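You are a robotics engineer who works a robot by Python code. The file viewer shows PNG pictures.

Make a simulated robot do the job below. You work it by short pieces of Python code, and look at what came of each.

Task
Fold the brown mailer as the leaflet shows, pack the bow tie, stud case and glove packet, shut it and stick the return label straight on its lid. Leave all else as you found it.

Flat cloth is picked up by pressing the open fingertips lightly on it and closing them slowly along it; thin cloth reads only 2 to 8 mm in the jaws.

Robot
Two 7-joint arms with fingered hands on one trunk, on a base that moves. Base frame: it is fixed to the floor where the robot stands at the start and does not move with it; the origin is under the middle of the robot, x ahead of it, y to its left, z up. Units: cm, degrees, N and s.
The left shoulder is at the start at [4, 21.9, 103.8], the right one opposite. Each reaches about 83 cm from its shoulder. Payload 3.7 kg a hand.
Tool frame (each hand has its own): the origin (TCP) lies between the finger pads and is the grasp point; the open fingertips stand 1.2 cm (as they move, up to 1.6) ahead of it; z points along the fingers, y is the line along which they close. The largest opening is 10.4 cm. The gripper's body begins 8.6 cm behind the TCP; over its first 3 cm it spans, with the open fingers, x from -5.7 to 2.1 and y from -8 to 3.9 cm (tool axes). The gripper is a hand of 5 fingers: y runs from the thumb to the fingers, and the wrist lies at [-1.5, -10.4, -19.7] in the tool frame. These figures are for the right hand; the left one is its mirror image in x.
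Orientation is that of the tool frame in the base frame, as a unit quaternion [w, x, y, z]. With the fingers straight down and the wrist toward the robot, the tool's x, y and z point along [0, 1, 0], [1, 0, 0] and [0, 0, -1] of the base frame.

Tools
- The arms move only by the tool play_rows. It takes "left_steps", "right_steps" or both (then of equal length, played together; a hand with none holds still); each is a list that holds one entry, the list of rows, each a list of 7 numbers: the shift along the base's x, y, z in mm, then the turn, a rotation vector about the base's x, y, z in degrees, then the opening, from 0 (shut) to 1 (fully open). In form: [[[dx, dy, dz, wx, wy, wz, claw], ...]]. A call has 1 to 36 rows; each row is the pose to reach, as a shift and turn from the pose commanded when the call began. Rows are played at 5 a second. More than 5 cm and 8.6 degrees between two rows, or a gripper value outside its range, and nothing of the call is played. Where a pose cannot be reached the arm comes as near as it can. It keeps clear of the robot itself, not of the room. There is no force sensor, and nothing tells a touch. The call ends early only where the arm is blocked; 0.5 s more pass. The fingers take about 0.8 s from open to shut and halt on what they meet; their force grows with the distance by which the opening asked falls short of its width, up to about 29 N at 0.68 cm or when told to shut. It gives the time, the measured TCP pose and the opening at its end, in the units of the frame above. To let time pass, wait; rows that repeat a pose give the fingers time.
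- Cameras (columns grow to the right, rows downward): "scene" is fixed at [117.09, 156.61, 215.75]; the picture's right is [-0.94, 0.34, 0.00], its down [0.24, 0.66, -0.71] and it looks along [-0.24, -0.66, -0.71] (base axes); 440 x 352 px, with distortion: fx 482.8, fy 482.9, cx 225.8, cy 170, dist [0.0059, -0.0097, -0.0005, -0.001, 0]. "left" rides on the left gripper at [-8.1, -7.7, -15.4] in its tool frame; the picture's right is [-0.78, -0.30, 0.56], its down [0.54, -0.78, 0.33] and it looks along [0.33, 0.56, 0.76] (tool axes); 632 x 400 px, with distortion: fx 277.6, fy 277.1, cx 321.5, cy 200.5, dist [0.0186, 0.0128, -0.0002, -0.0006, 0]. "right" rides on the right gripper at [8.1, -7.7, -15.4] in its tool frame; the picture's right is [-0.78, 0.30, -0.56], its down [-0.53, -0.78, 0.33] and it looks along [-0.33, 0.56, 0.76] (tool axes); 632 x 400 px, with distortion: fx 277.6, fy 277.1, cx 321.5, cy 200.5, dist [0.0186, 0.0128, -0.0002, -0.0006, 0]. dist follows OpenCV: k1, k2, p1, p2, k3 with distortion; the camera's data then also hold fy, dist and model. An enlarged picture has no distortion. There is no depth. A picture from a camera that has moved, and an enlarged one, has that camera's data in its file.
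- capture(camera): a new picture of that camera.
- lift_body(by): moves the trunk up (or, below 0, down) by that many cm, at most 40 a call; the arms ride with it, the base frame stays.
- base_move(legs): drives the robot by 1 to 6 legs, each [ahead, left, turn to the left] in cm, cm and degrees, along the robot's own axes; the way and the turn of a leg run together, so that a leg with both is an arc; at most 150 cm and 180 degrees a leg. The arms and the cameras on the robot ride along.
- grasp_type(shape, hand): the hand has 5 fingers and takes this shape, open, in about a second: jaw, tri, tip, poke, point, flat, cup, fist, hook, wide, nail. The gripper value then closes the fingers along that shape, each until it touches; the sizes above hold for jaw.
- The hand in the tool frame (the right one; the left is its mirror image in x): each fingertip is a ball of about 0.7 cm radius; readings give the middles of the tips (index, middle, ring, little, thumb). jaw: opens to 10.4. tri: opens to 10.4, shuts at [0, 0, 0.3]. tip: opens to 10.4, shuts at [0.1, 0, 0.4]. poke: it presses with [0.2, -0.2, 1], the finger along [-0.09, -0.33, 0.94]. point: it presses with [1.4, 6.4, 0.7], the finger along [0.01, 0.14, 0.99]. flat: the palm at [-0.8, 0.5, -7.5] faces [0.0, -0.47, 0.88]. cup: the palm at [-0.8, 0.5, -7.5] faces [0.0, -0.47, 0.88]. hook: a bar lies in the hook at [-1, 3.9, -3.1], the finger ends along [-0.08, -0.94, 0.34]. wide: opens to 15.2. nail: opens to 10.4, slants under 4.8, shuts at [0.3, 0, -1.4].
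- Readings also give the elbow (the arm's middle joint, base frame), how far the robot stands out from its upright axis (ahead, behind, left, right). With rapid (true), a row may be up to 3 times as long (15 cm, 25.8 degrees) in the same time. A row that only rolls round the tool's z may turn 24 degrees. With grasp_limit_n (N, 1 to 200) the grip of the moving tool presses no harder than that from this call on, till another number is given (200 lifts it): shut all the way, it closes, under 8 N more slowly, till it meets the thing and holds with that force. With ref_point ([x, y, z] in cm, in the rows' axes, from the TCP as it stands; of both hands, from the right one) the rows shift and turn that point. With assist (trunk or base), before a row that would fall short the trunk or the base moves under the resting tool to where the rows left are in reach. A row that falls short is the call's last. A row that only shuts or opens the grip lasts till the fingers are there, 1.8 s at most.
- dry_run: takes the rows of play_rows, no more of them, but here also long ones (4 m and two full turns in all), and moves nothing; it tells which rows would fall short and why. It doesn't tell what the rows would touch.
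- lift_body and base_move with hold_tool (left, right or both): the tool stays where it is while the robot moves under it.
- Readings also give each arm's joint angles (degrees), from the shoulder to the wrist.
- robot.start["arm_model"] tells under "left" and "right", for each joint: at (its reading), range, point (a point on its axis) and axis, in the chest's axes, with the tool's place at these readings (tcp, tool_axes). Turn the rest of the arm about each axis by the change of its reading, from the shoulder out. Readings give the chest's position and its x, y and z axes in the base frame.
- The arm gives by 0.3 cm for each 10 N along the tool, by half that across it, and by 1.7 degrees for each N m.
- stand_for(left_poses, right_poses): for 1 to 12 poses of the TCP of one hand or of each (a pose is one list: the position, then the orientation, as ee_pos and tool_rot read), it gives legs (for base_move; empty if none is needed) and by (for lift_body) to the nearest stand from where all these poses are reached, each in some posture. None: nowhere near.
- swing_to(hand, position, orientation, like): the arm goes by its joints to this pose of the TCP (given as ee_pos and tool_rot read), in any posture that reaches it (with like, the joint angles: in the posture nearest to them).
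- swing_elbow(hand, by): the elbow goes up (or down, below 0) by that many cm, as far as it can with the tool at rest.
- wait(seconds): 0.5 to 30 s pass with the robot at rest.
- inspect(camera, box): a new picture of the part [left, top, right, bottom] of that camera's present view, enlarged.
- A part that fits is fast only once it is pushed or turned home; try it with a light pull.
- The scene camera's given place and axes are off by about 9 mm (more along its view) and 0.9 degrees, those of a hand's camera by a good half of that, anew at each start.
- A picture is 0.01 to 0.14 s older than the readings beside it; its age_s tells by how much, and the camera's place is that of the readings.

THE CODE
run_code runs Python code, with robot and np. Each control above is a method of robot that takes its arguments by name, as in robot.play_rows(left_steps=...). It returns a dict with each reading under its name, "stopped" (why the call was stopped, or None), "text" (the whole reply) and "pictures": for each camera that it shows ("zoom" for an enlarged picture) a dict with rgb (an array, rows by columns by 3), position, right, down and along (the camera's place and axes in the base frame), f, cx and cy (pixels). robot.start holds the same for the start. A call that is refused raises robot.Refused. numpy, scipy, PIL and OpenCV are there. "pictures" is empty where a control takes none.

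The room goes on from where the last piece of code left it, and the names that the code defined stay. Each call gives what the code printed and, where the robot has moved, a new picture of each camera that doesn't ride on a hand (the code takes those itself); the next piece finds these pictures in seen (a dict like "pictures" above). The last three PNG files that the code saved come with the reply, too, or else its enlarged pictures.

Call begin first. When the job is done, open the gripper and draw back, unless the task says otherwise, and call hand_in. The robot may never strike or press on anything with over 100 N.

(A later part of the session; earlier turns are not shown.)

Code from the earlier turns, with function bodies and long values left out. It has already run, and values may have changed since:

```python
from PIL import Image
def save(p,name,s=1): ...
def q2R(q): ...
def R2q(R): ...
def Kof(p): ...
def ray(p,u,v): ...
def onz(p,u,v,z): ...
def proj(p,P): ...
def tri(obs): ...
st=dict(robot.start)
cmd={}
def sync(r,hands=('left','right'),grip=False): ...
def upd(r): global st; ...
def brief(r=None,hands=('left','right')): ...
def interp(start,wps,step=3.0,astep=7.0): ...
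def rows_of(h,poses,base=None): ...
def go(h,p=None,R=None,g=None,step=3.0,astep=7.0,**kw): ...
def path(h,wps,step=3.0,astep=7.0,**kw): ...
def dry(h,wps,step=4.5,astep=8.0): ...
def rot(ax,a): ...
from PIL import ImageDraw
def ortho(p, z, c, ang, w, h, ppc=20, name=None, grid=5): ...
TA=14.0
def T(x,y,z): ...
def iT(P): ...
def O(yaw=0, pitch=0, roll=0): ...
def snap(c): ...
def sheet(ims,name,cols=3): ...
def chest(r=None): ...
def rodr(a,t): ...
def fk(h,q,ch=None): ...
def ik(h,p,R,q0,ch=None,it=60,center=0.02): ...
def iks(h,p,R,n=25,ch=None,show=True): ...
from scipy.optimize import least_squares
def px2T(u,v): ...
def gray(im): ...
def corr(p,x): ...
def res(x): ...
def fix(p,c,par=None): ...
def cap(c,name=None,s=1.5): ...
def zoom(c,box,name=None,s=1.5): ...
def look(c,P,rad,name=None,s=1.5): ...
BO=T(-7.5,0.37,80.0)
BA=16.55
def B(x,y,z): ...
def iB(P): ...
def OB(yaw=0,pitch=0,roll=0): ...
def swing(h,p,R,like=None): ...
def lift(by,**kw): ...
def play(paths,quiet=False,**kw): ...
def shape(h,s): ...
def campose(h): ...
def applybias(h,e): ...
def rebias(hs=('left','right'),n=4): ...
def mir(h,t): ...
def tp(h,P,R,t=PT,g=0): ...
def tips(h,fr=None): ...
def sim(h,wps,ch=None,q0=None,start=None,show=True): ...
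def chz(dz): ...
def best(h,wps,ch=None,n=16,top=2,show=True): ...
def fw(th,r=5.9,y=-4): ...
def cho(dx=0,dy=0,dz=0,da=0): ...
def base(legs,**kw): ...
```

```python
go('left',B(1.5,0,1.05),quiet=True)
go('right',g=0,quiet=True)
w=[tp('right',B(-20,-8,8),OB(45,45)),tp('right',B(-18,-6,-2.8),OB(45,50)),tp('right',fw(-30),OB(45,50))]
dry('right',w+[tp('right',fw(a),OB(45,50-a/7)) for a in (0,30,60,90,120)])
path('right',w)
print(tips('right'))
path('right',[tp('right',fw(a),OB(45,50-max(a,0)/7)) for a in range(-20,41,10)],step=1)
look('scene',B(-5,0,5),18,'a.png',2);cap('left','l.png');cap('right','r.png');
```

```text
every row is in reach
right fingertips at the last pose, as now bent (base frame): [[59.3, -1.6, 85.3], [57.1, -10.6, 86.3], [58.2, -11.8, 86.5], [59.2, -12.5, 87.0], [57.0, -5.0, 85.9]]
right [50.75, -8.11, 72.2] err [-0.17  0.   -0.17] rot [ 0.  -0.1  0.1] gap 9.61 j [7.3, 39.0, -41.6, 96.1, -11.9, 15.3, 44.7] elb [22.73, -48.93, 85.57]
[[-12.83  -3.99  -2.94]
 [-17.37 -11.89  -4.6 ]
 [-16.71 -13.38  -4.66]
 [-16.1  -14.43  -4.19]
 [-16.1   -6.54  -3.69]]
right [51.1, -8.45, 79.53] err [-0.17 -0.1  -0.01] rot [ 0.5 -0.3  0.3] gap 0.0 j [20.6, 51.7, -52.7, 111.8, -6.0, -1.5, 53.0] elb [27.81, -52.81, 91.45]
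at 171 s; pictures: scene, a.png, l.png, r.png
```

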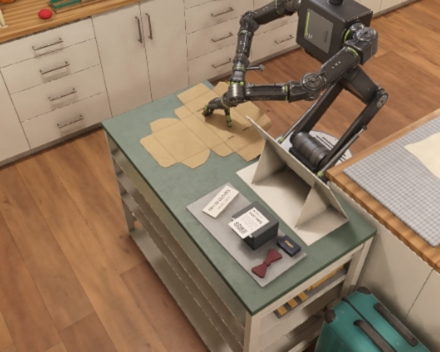

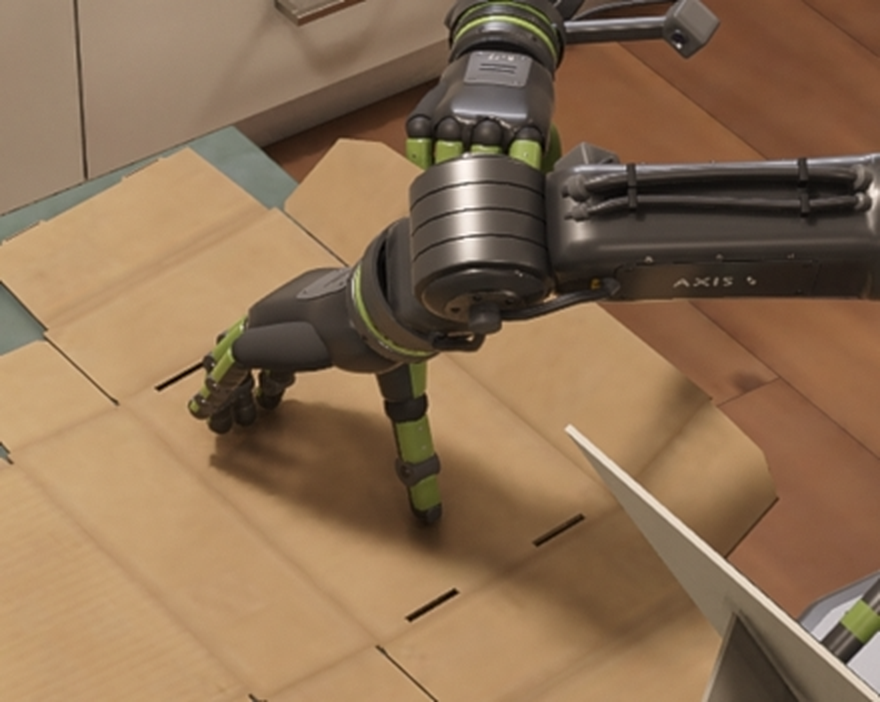

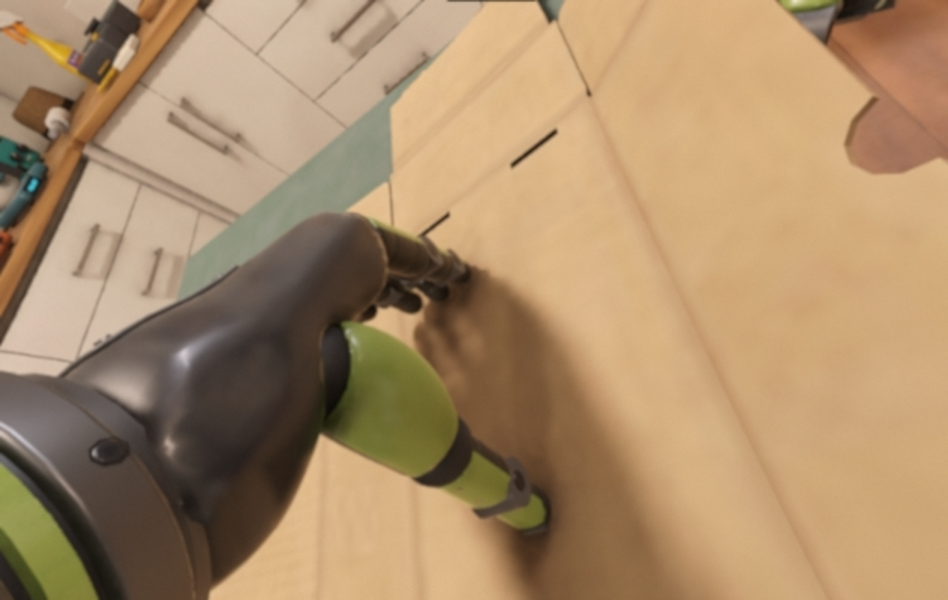

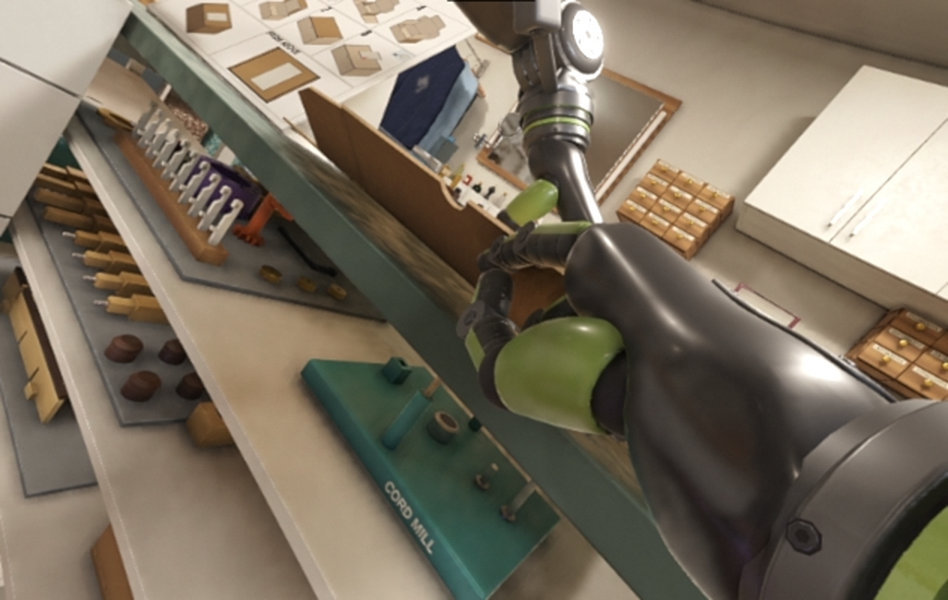

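```python
M0=dict(x=0,y=0,z=0,yaw=0,rx=0,ry=0,F=0,K=0,eFL=0,eFR=0,eKL=0,eKR=0,sL=0,sR=0,pL=0,pR=0,iL=0,iR=0,lid=0,tuck=0,dL=0,dR=0)
M=dict(M0)
def panels():
    P={}
    P['base']=(None,None,None,[(-7.55,-11.85),(7.55,-11.85),(7.55,11.85),(-7.55,11.85)])
    P['F']=('base',(-7.55,0),(0,1),[(-7.55,11.55),(-14.7,11.55),(-14.7,1),(-13.7,0),(-14.7,-1),(-14.7,-11.55),(-7.55,-11.55)])
    P['K']=('base',(7.55,0),(0,-1),[(7.55,11.55),(14.6,11.55),(14.6,-11.55),(7.55,-11.55)])
    P['lid']=('K',(14.6,0),(0,-1),[(14.6,10.8),(29.35,10.8),(29.35,-10.8),(14.6,-10.8)])
    P['tuck']=('lid',(29.3,0),(0,-1),[(29.3,10.35),(34,10.35),(35.3,9.8),(35.8,8.5),(35.8,-8.5),(35.3,-9.8),(34,-10.35),(29.3,-10.35)])
    for s,n in((1,'L'),(-1,'R')):
        f=lambda L:[(a,b*s) for a,b in L]
        P['eF'+n]=('F',(0,11.5*s),(s,0),f([(-7.85,11.5),(-7.85,18.7),(-12.8,18.7),(-14.1,16.1),(-14.4,11.5)]))
        P['eK'+n]=('K',(0,11.5*s),(s,0),f([(7.85,11.5),(7.85,18.7),(12.8,18.7),(14.1,16.1),(14.35,11.5)]))
        P['s'+n]=('base',(0,11.85*s),(s,0),f([(-7.65,11.85),(-7.65,18.9),(7.65,18.9),(7.65,11.85)]))
        P['p'+n]=('s'+n,(0,18.9*s),(s,0),f([(-7.2,18.9),(-7.2,19.6),(7.2,19.6),(7.2,18.9)]))
        P['i'+n]=('p'+n,(0,19.6*s),(s,0),f([(-7.15,19.6),(-6.95,26.5),(-5.3,26.5),(-5.3,26.8),(-2.7,26.8),(-2.7,26.5),(2.7,26.5),(2.7,26.8),(5.3,26.8),(5.3,26.5),(6.95,26.5),(7.15,19.6)]))
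        P['d'+n]=('lid',(0,10.75*s),(s,0),f([(14.8,10.75),(15,11.8),(15.6,12.9),(16.5,14),(17.7,15),(21.1,17),(26.5,17),(28.6,10.8)]))
    return P
PAN=panels();ZM=0.2
def frames(m):
    R=rot('z',BA+m['yaw'])@rot('x',m['rx'])@rot('y',m['ry']);t=B(m['x'],m['y'],ZM+m['z']);Fr={'base':(R,t)}
    for k,(par,pt,ax,poly) in PAN.items():
        if par is None: continue
        R,t=Fr[par];p=np.array([*pt,0.]);Ri=rodr(np.array([*ax,0.]),np.radians(m[k]));Fr[k]=(R@Ri,t+R@(p-Ri@p))
    return Fr
def mp(k,x,y,z=0,m=None):
    R,t=frames(m or M)[k];return R@np.array([x,y,z],float)+t
def over(p,name=None,s=2,m=None,only=None):
    m=m or M;Fr=frames(m);im=Image.fromarray(p['rgb']).resize((int(p['rgb'].shape[1]*s),int(p['rgb'].shape[0]*s)),Image.LANCZOS);D=ImageDraw.Draw(im)
    def poly(k,pl,c):
        R,t=Fr[k];pts=[]
        for a,b in zip(pl,pl[1:]+pl[:1]): pts+=[np.array(a)+(np.array(b)-a)*u for u in np.linspace(0,1,6)]
        W=np.c_[np.array(pts),np.zeros(len(pts))]@R.T+t
        d=(W-p['position'])@p['along'];ok=d>0.55*np.linalg.norm(W-p['position'],axis=1)
        uv=(proj(p,W)+0.5)*s
        for i in range(len(uv)-1):
            if ok[i] and ok[i+1]: D.line([tuple(uv[i]),tuple(uv[i+1])],fill=c)
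    for k,v in PAN.items():
        if only and k not in only: continue
        poly(k,v[3],(0,80,255) if k[0] in 'bFKl' else (255,0,0))
    for sx in(1,-1):
        for sy in(1,-1): poly('base',[(2.45*sx,10.92*sy),(5.55*sx,10.92*sy),(5.55*sx,11.38*sy),(2.45*sx,11.38*sy)],(0,255,255))
    if name: im.save(name)
    return np.array(im)
def fit(obs,keys,upd=True):
    # obs: (picture, scale, u, v, panel, x, y)
    def f(x):
        m=dict(M);m.update(zip(keys,x));return np.concatenate([(proj(p,mp(k,a,b,0,m))[0]+0.5)*s-np.array([u,v]) for p,s,u,v,k,a,b in obs])
    so=least_squares(f,[M[k] for k in keys]);print({k:round(float(v),2) for k,v in zip(keys,so.x)},'res',np.round(so.fun))
    if upd: M.update(zip(keys,[float(v) for v in so.x]))
M['F']=50
pS=look('scene',B(0,0,3),24);pL=cap('left');pR=cap('right')
over(pS,'a.png',2.5);over(pL,'l.png');over(pR,'r.png');
```

```text
at 171 s; pictures: a.png, l.png, r.png
```

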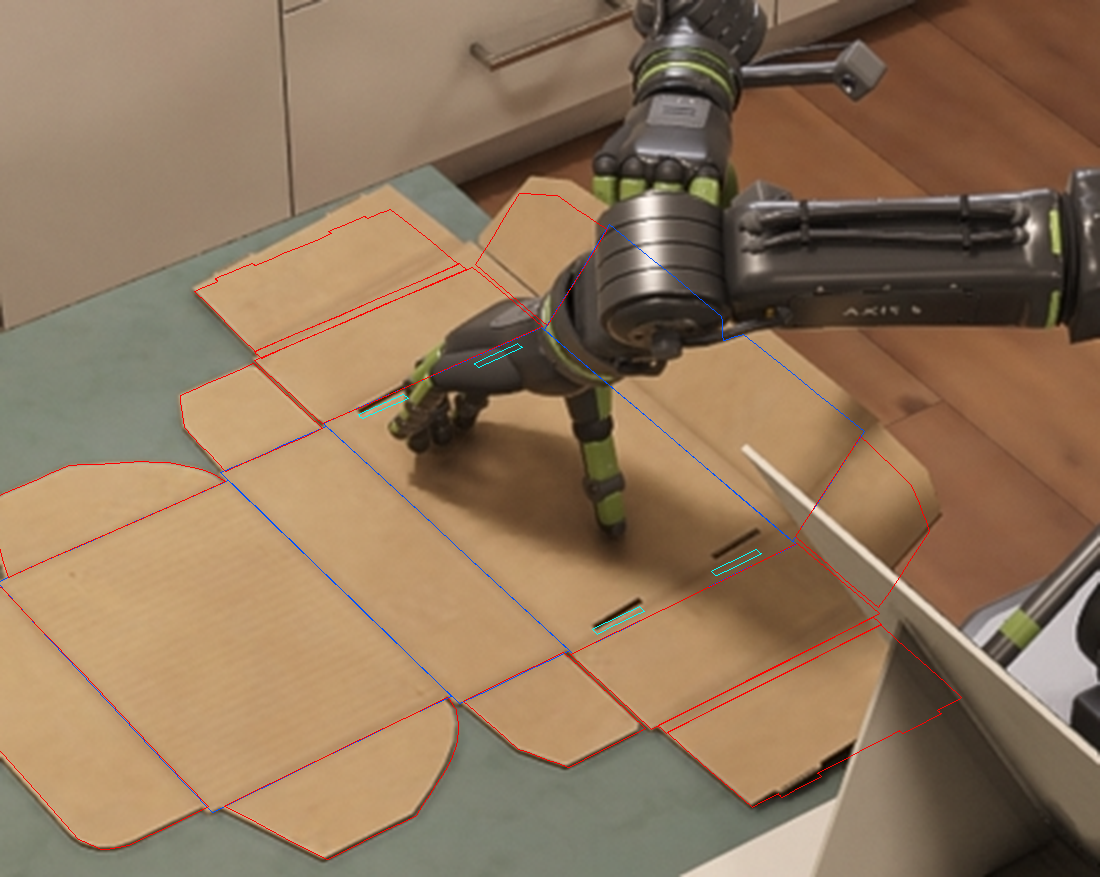

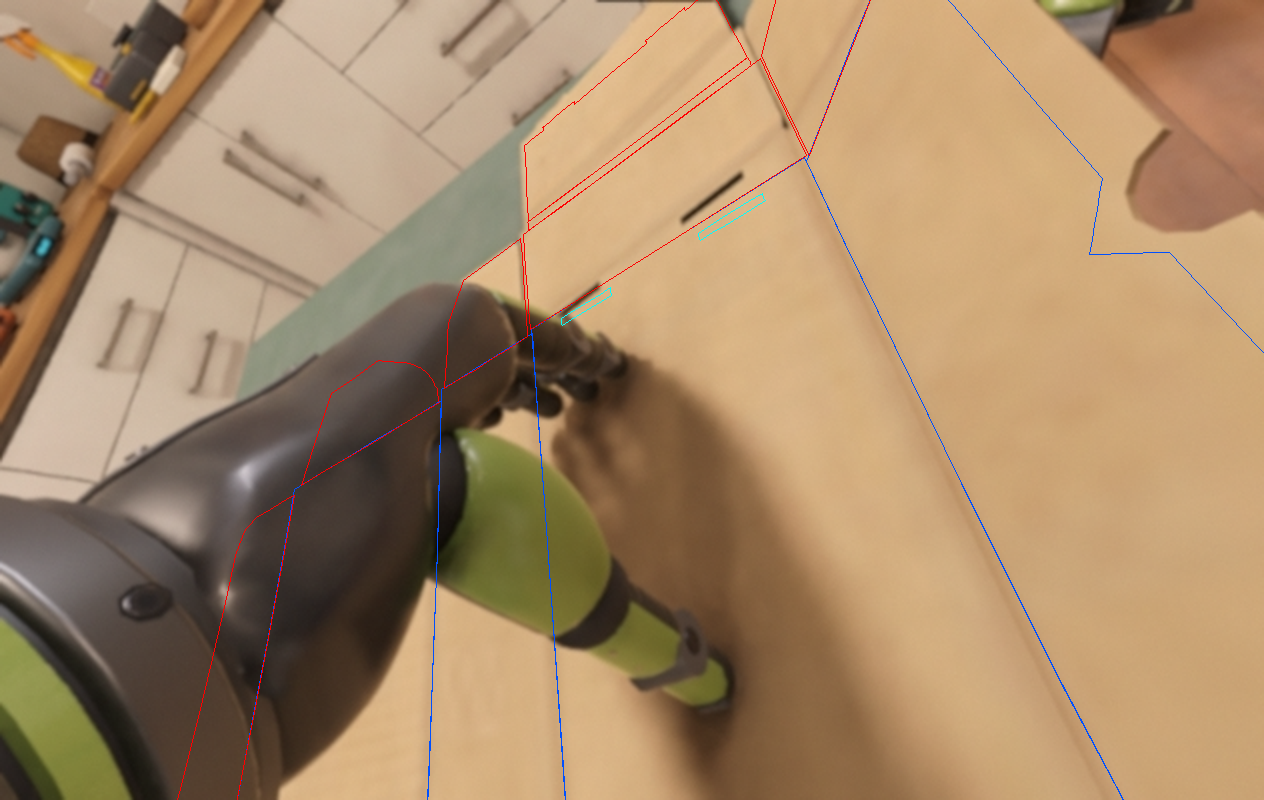

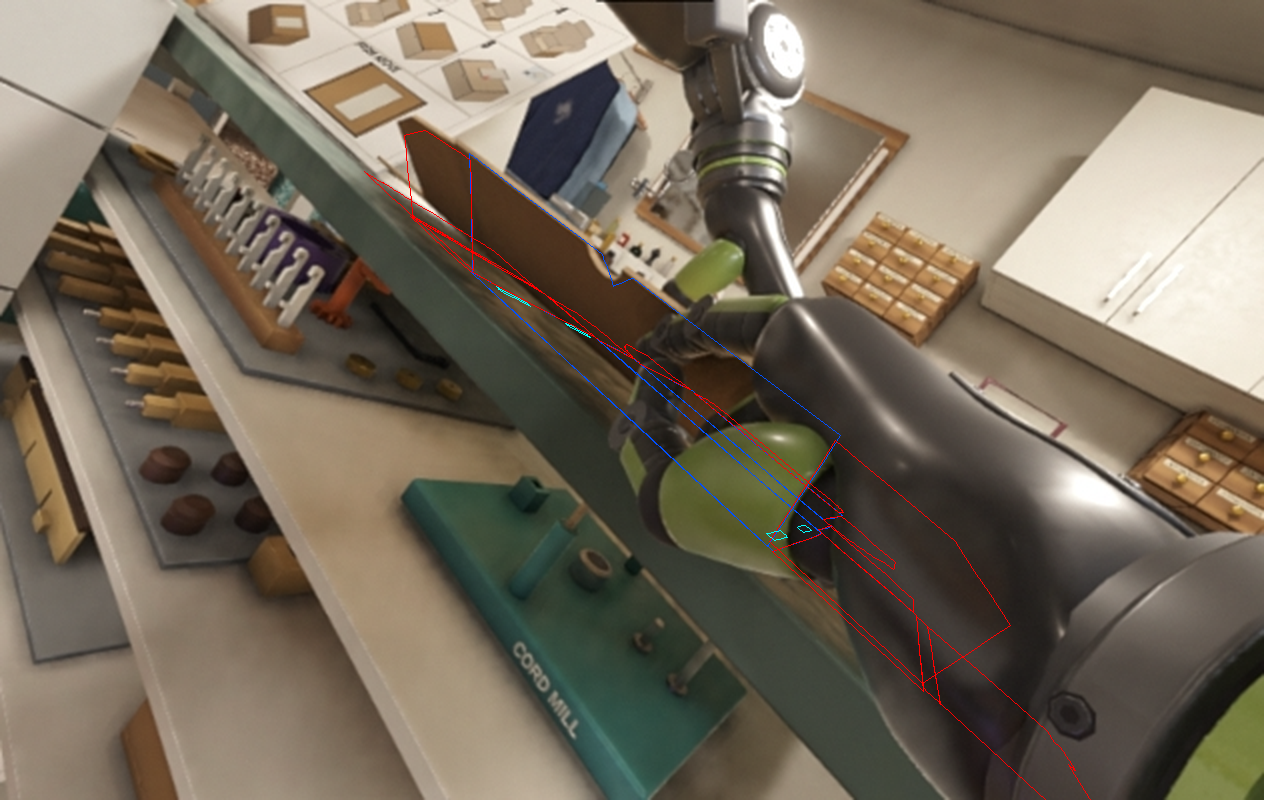

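```python
brief();print(tips('left'),st['left_fingertips']);print(tips('right'),st['right_fingertips'])
fit([(pL,2,712,198,'base',-4,-11.15),(pL,2,785,125,'base',-7.7,-11.6),(pS,2.5,737,544,'base',-4,11.15),(pS,2.5,617,612,'base',4,11.15),(pS,2.5,570,653,'base',7.7,11.6),(pS,2.5,323,425,'base',7.7,-11.6),(pL,2,1130,192,'F',-13.95,-0.7),(pL,2,1168,130,'F',-14.7,-1),(pS,2.5,877,421,'F',-14.7,11.55)],['x','y','z','yaw','ry','F'])
look('right',B(-10,-2,3),9,'r.png',2);
```

```text
left [64.24, 3.96, 81.81] err [ 0.17 -0.01  0.76] rot [-0.5 -0.5  0.2] gap 10.35 j [74.0, 8.8, -70.2, 42.6, 95.9, -64.5, -53.0] elb [32.34, 21.2, 102.61]
right [51.1, -8.45, 79.53] err [-0.17 -0.1  -0.01] rot [ 0.5 -0.3  0.3] gap 0.0 j [20.6, 51.7, -52.7, 111.8, -6.0, -1.5, 53.0] elb [27.81, -52.81, 91.45]
[[ 2.17 -5.96  1.55]
 [ 3.79 -5.72  1.45]
 [ 5.52 -5.47  1.88]
 [ 6.85 -4.84  3.74]
 [ 0.57  5.86  1.67]] [[-0.54, 5.89, 0.32], [1.1, 5.94, 0.43], [2.85, 6.01, 0.01], [4.27, 5.64, -1.85], [-0.03, -6.02, 0.07]]
[[-12.3   -4.1    4.01]
 [-16.9  -12.11   3.15]
 [-16.23 -13.6    3.15]
 [-15.59 -14.61   3.64]
 [-15.6   -6.7    3.63]] [[1.35, 6.31, -0.04], [-1.02, -0.62, -5.72], [-2.54, -1.04, -6.14], [-3.71, -0.88, -6.67], [1.86, 3.09, -2.71]]
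{'x': 0.37, 'y': 0.56, 'z': 1.47, 'yaw': -1.06, 'ry': 6.61, 'F': 34.44} res [-4.  4.  3.  6. -0.  2. -1.  3. -6. -1.  3. -2.  1. -7.  0.  3.  1. -5.]
at 171 s; pictures: r.png
```

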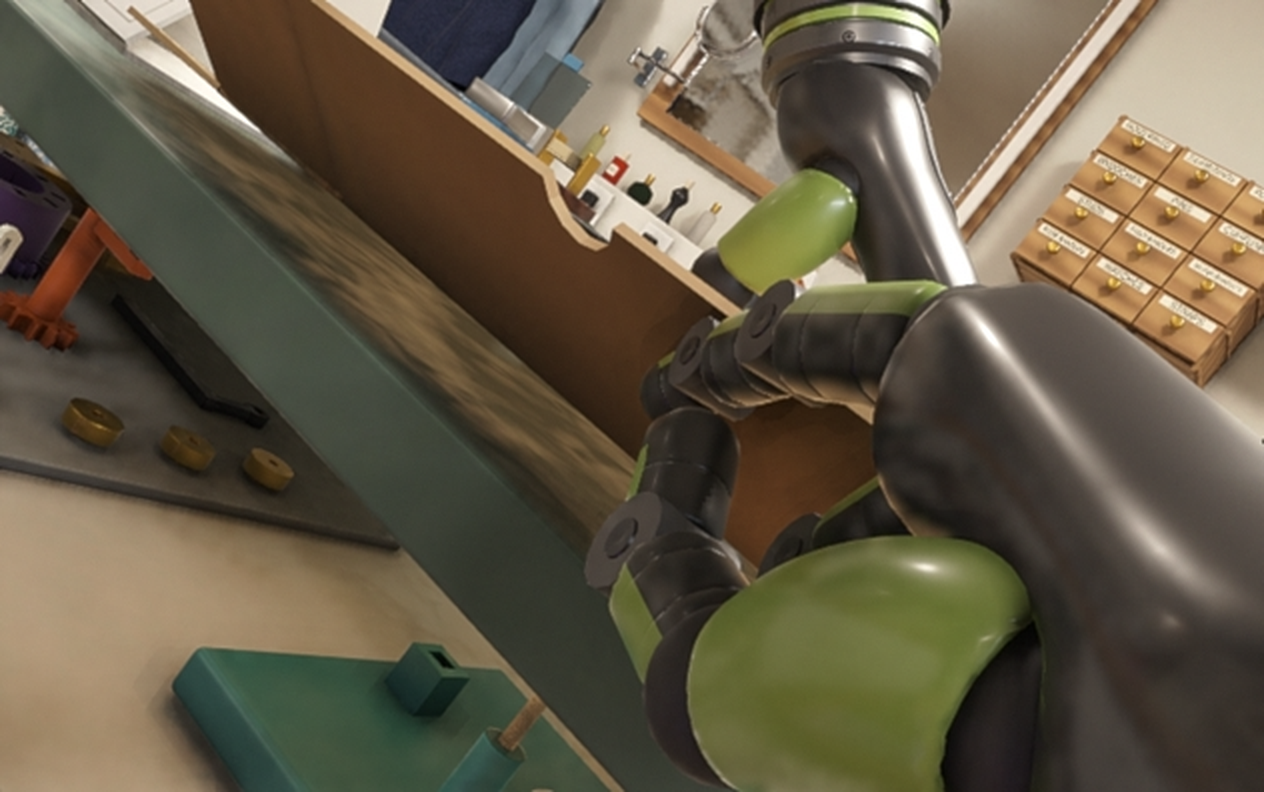

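```python
go('left',B(1.5,0,0.85),quiet=True)
for a in (55,70,85):
    path('right',[tp('right',fw(b),OB(45,50-max(b,0)/7)) for b in (a-7,a)],step=1,quiet=True);print(a,iB(st['left_ee_pos']));brief(hands=('right',))
M.update(M0);M['F']=92
pS=look('scene',B(0,0,3),24);pL=cap('left');pR=cap('right')
over(pS,'a.png',2.5);over(pL,'l.png');over(pR,'r.png');
```

```text
55 [ 1.61 -0.13  1.75]
right [52.05, -8.18, 80.89] err [-0.23 -0.01  0.13] rot [ 0.4 -0.4  0.5] gap 9.61 j [28.9, 53.8, -59.1, 112.6, -2.7, -4.7, 54.7] elb [30.0, -52.87, 93.59]
70 [ 1.77 -0.17  1.61]
right [53.37, -8.0, 81.62] err [-0.15 -0.08 -0.02] rot [ 0.4 -0.5  0.5] gap 9.61 j [37.8, 54.9, -66.3, 111.8, 1.2, -6.5, 55.5] elb [32.25, -52.65, 95.52]
85 [ 1.91 -0.15  1.57]
right [54.78, -7.48, 82.22] err [-0.11  0.14  0.06] rot [ 0.4 -0.4  0.7] gap 0.0 j [46.9, 54.9, -73.9, 110.3, 5.8, -7.6, 55.7] elb [34.27, -52.52, 97.79]
at 176 s; pictures: scene, a.png, l.png, r.png
```

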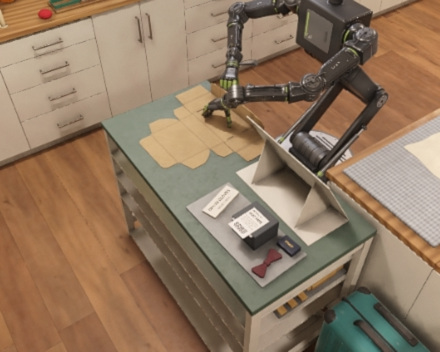

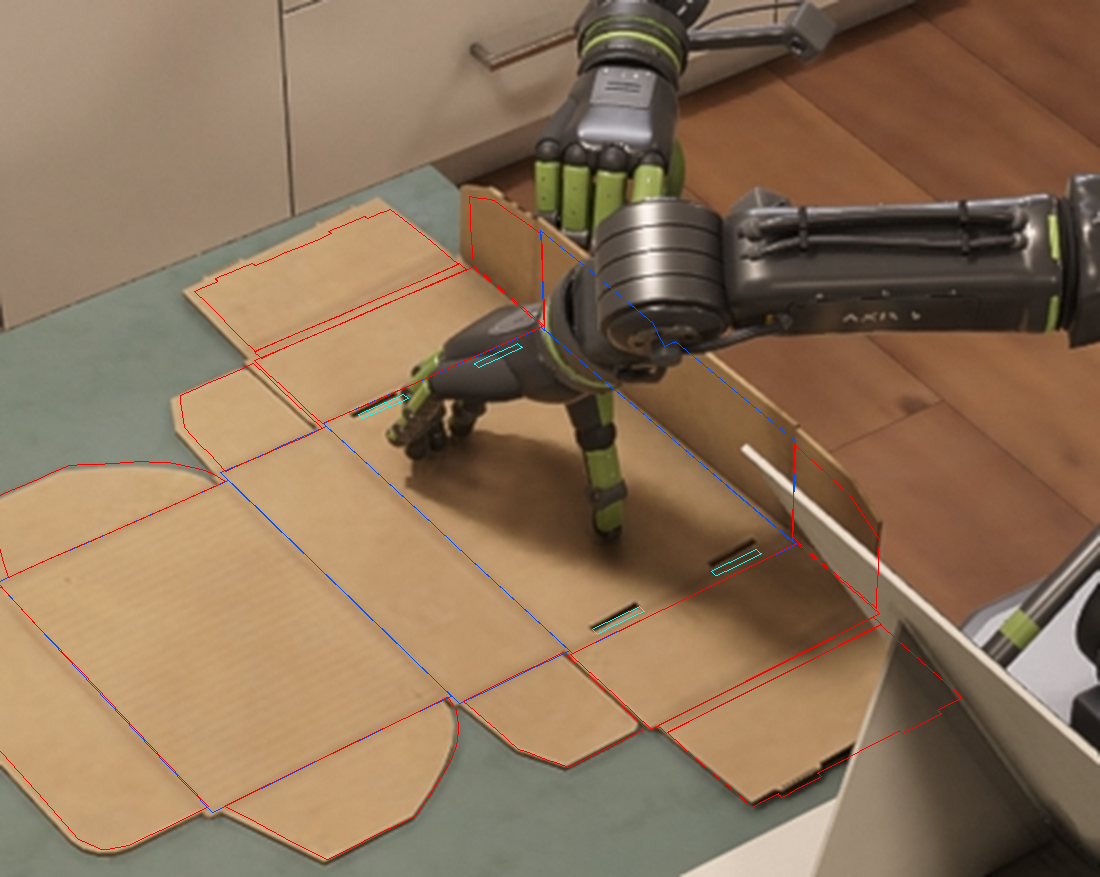

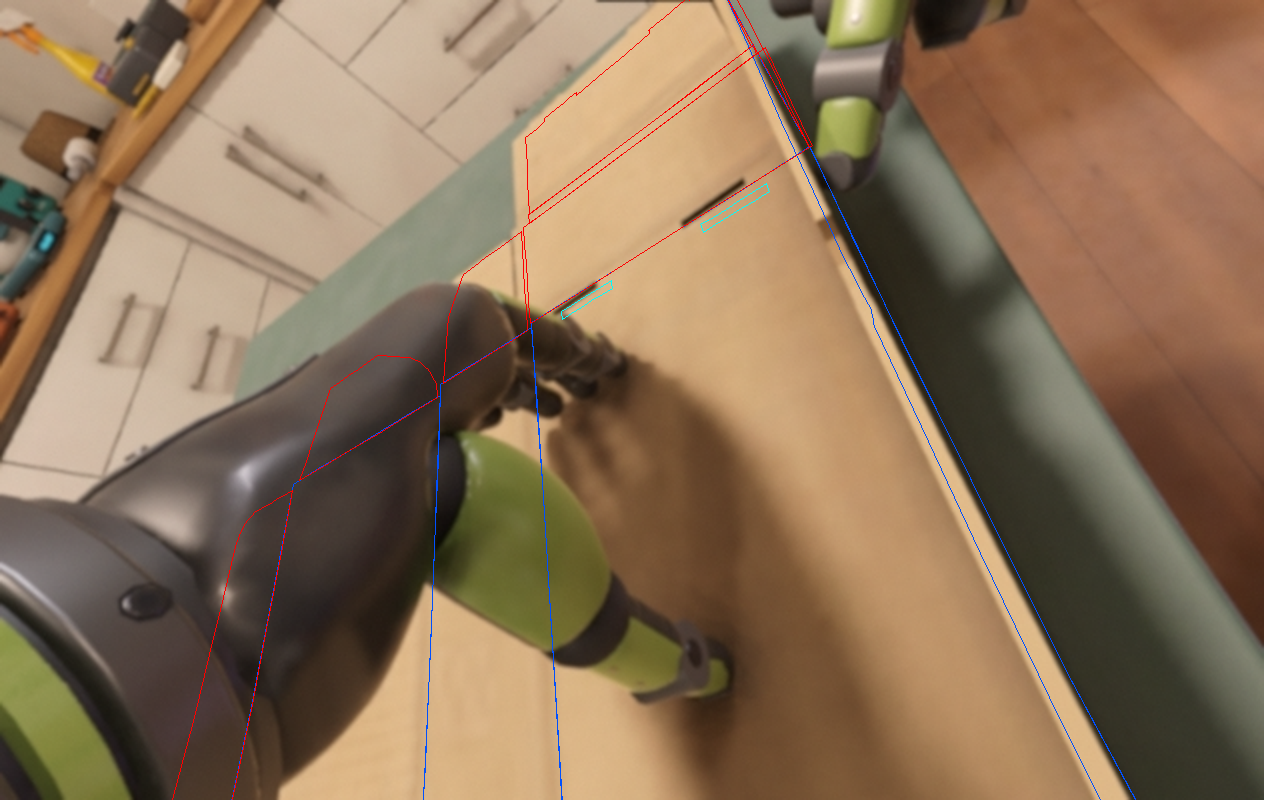

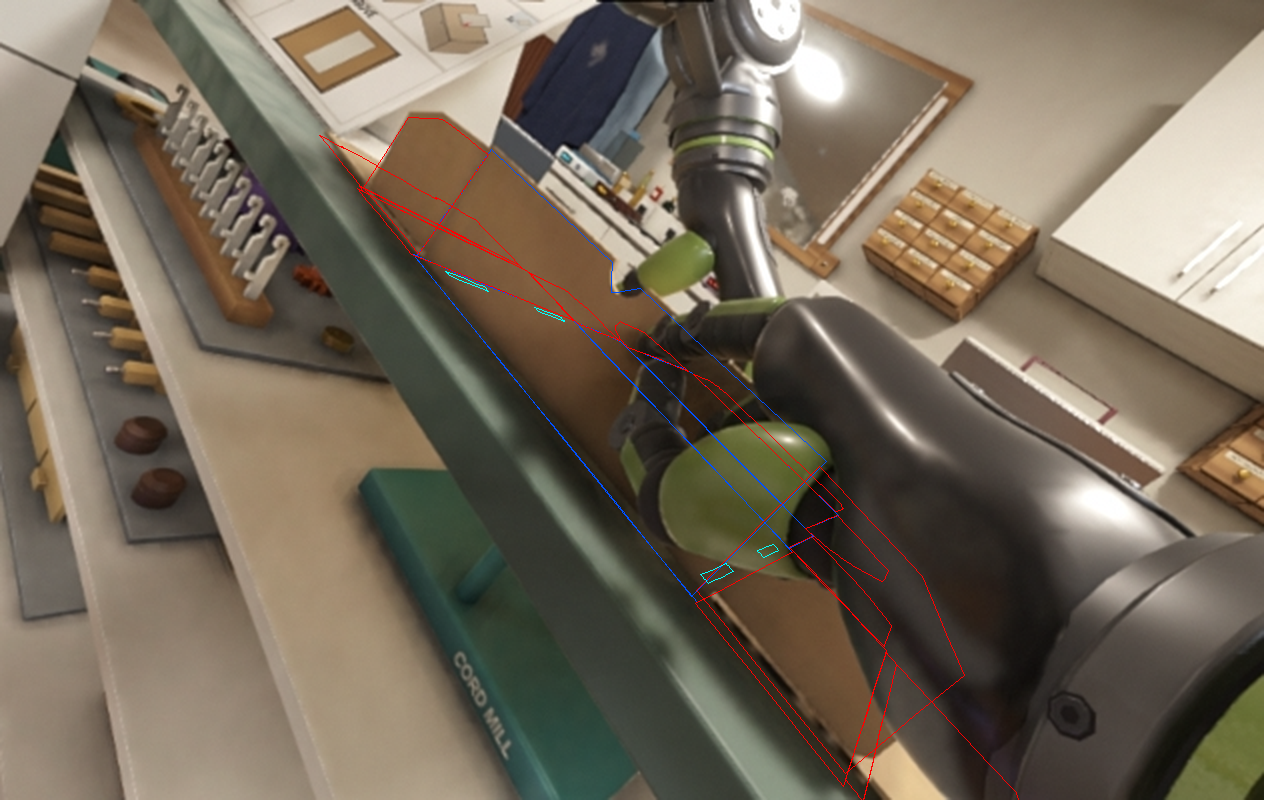

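```python
path('right',[tp('right',fw(b,6.3),OB(45,40)) for b in (70,55,40)]+[tp('right',B(-17,-6,5),OB(45,40))],step=1);print(iB(st['left_ee_pos']))
M.update(M0);M['F']=60
pS=look('scene',B(0,0,3),24);pL=cap('left')
over(pS,'a.png',2.5);over(pL,'l.png');
```

```text
right [46.97, -12.18, 81.02] err [ 0.01 -0.23  0.07] rot [ 0.2 -0.2  0. ] gap 0.0 j [15.5, 62.0, -50.7, 123.7, -5.4, -6.8, 55.5] elb [25.64, -56.97, 95.03]
[ 1.51 -0.12  1.38]
at 180 s; pictures: scene, a.png, l.png
```

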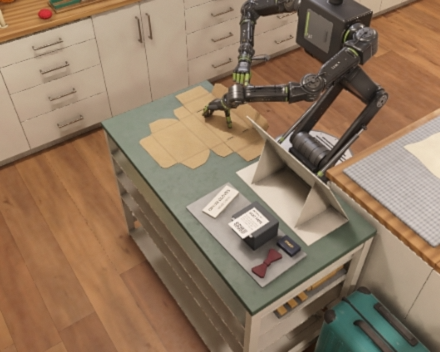

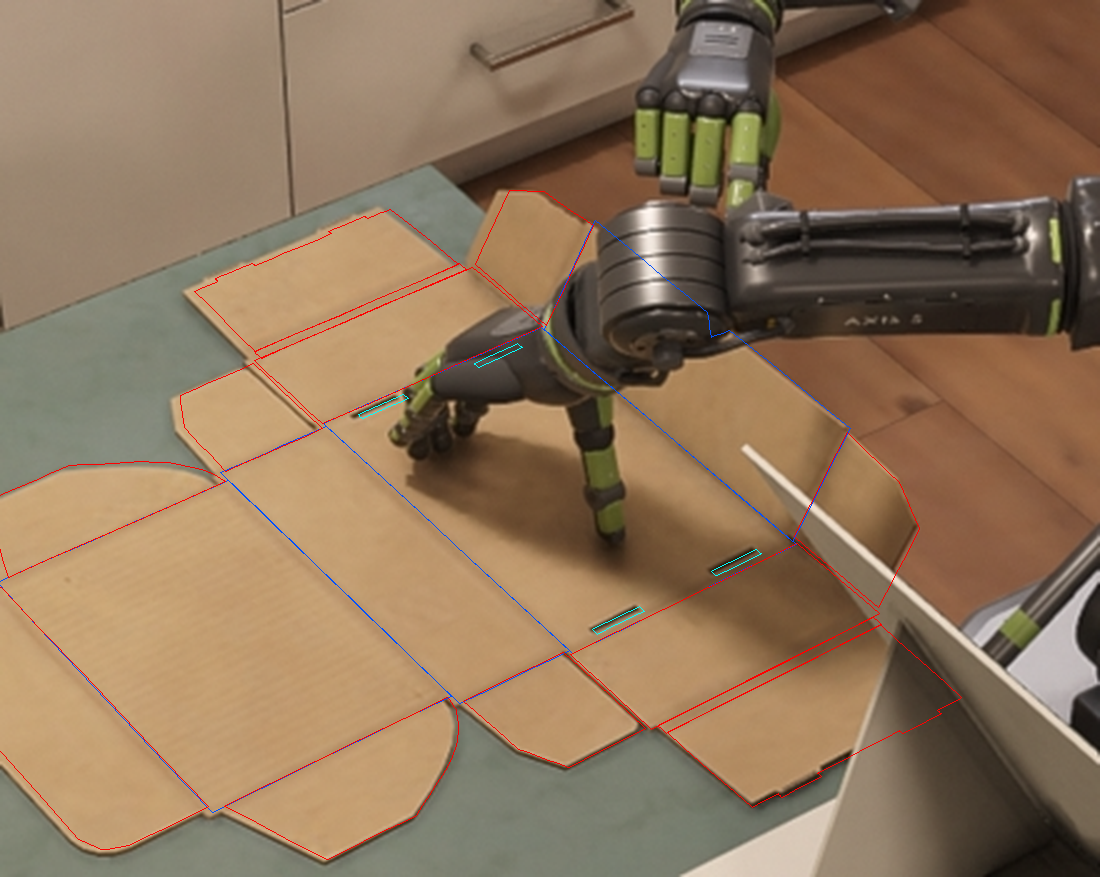

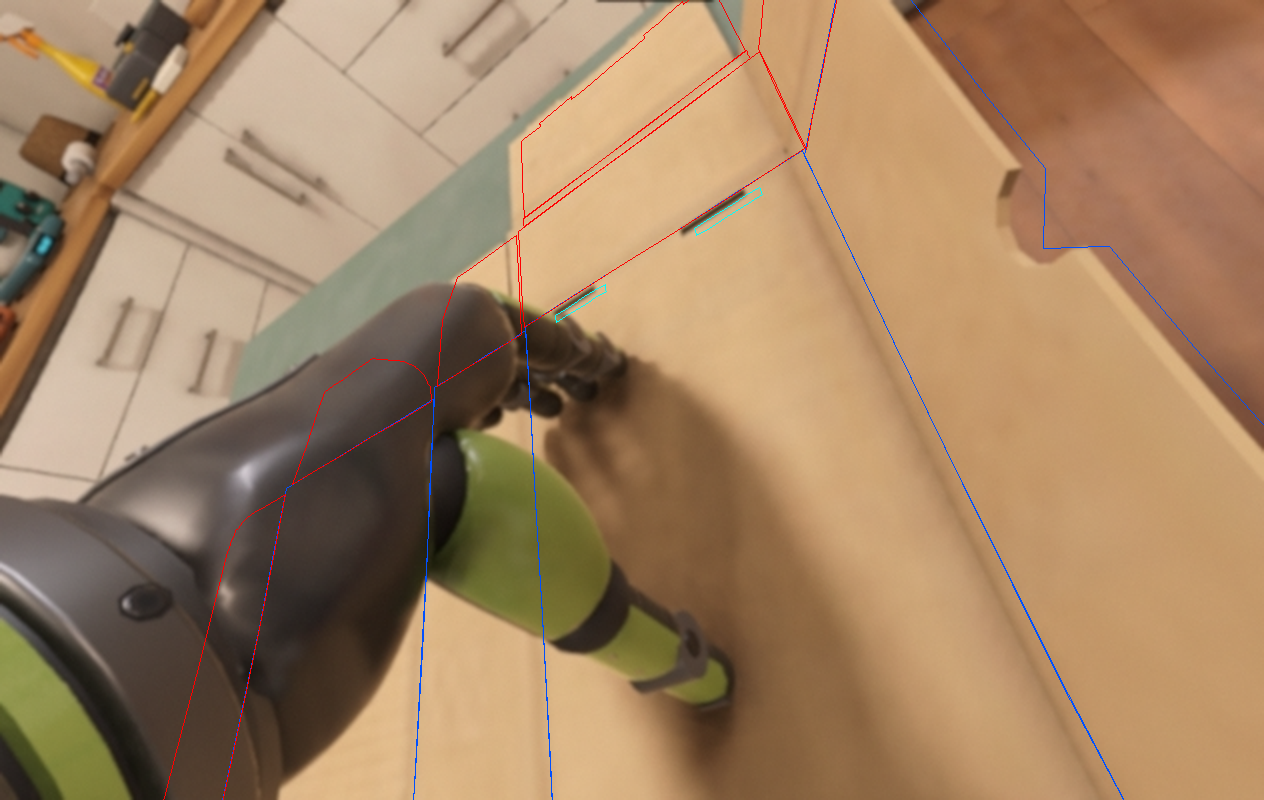

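```python
def fwp(b,r=6.0): return tp('right',fw(b,r),OB(45,50-max(b,0)/7))
def wait(s): r=robot.wait(seconds=s);upd(r)
ims=[]
path('right',[fwp(b) for b in (45,60,75,90,100)],step=1,quiet=True);p1=cap('left')
path('right',[fwp(b) for b in (85,70,55)],step=1,quiet=True);p2=cap('left')
path('right',[fwp(b) for b in (60,75,90,100)],step=1,quiet=True);wait(20);print(iB(st['left_ee_pos']));brief()
path('right',[fwp(b) for b in (85,70,55)],step=1,quiet=True);p3=cap('left')
wait(20);p4=cap('left')
M.update(M0);M.update(x=0.3,y=-0.15,F=75)
sheet([over(p,None,1.5,dict(M,F=f),only=['F','base'])[:,400:] for p,f in((p1,105),(p2,75),(p3,75),(p4,75))],'a.png',2)
```

```text
[ 1.76 -0.21  1.44]
left [64.38, 3.84, 81.44] err [ 0.31 -0.13  0.59] rot [-1.  -0.5  0.2] gap 9.89 j [73.4, 9.0, -70.1, 42.8, 95.9, -63.9, -53.1] elb [32.06, 21.12, 102.28]
right [56.2, -7.28, 82.46] err [-0.11  0.02  0.08] rot [ 0.2 -0.5  0.1] gap 9.6 j [54.7, 54.0, -80.4, 108.1, 10.8, -8.8, 54.9] elb [35.98, -51.61, 99.02]
at 228 s; pictures: scene, a.png
```

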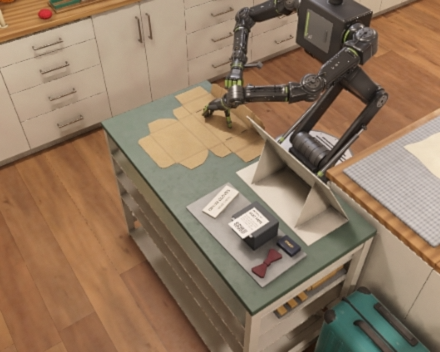

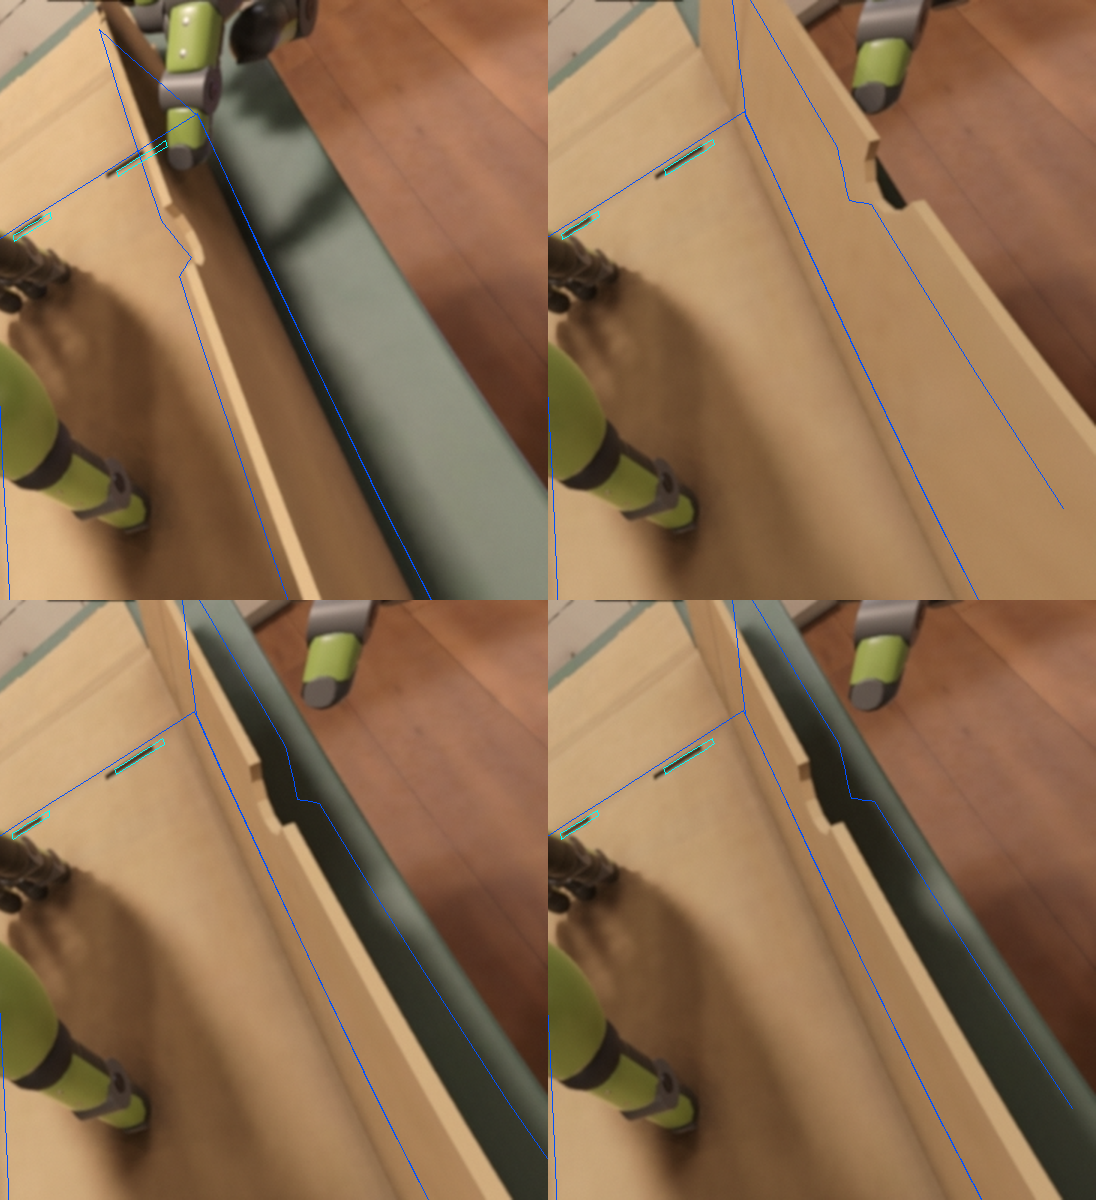

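```python
M.update(x=0.4,y=-0.35,yaw=0.3)
for p,a,b in((p1,(172,209),(194,264)),(p2,(325,140),(367,203)),(p3,(255,165),(290,223)),(p4,(255,165),(290,223))):
    fit([(p,1.5,a[0]+400,a[1],'F',-14.7,-1),(p,1.5,b[0]+400,b[1],'F',-14.7,1)],['F','y'])
pS=look('scene',B(0,0,3),24);over(pS,'a.png',2.5);print(st['left_fingertips'])
```

```text
{'F': 100.34, 'y': -0.2} res [ 1. -0. -1.  0.]
{'F': 67.72, 'y': 0.11} res [ 1.  3. -1. -2.]
{'F': 80.52, 'y': 0.11} res [ 2.  0. -2. -0.]
{'F': 81.5, 'y': 0.08} res [ 2. -0. -2.  0.]
[[-0.54, 5.89, 0.32], [1.14, 5.86, 0.46], [2.85, 6.01, 0.01], [4.27, 5.64, -1.85], [-0.05, -6.07, 0.23]]
at 228 s; pictures: a.png
```

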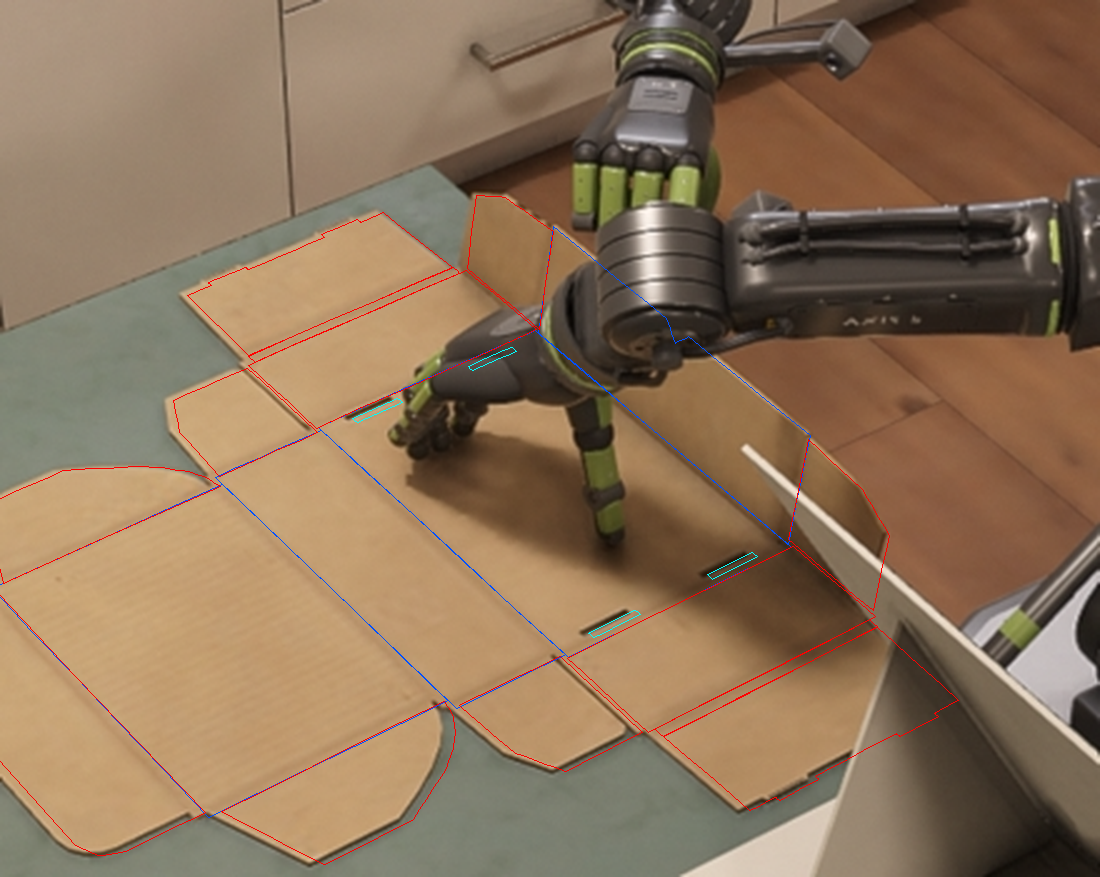

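```python
def reframe():
    global BO,BA
    BO=B(M['x'],M['y'],0);BA+=M['yaw'];M.update(x=0,y=0,yaw=0,z=0,rx=0,ry=0);print('B at T',iT(BO),'ang',BA-TA)
fit([(pS,2.5,369,407,'base',4,-11.15),(pS,2.5,605,622,'base',4,11.15),(pS,2.5,726,564,'base',-4,11.15),(pS,2.5,311,860,'dL',26.5,17),(pS,2.5,181,293,'iR',6.95,-26.5),(pS,2.5,740,808,'iL',6.95,26.5)],['x','y','yaw'])
reframe()
path('right',[fwp(b) for b in (60,75,90,100,110,118)],step=1,quiet=True);p1=cap('left');wait(8);print(iB(st['left_ee_pos']))
path('right',[fwp(b) for b in (105,90,75,60)],step=1,quiet=True);p2=cap('left')
sheet([over(p,None,1.5,dict(M,F=f),only=['F','base'])[:,300:] for p,f in((p1,118),(p2,90))],'a.png',2)
pS=look('scene',B(0,0,3),24);M['F']=90;over(pS,'b.png',2.5);
```

```text
{'x': 0.64, 'y': -0.35, 'yaw': 0.04} res [ 1.  1.  0. -1. -2. -0.  2.  1.  0. -1. -1.  0.]
B at T [-6.85  0.05 80.  ] ang 2.5858714471915647
[1.14 0.17 1.34]
at 240 s; pictures: scene, a.png, b.png
```

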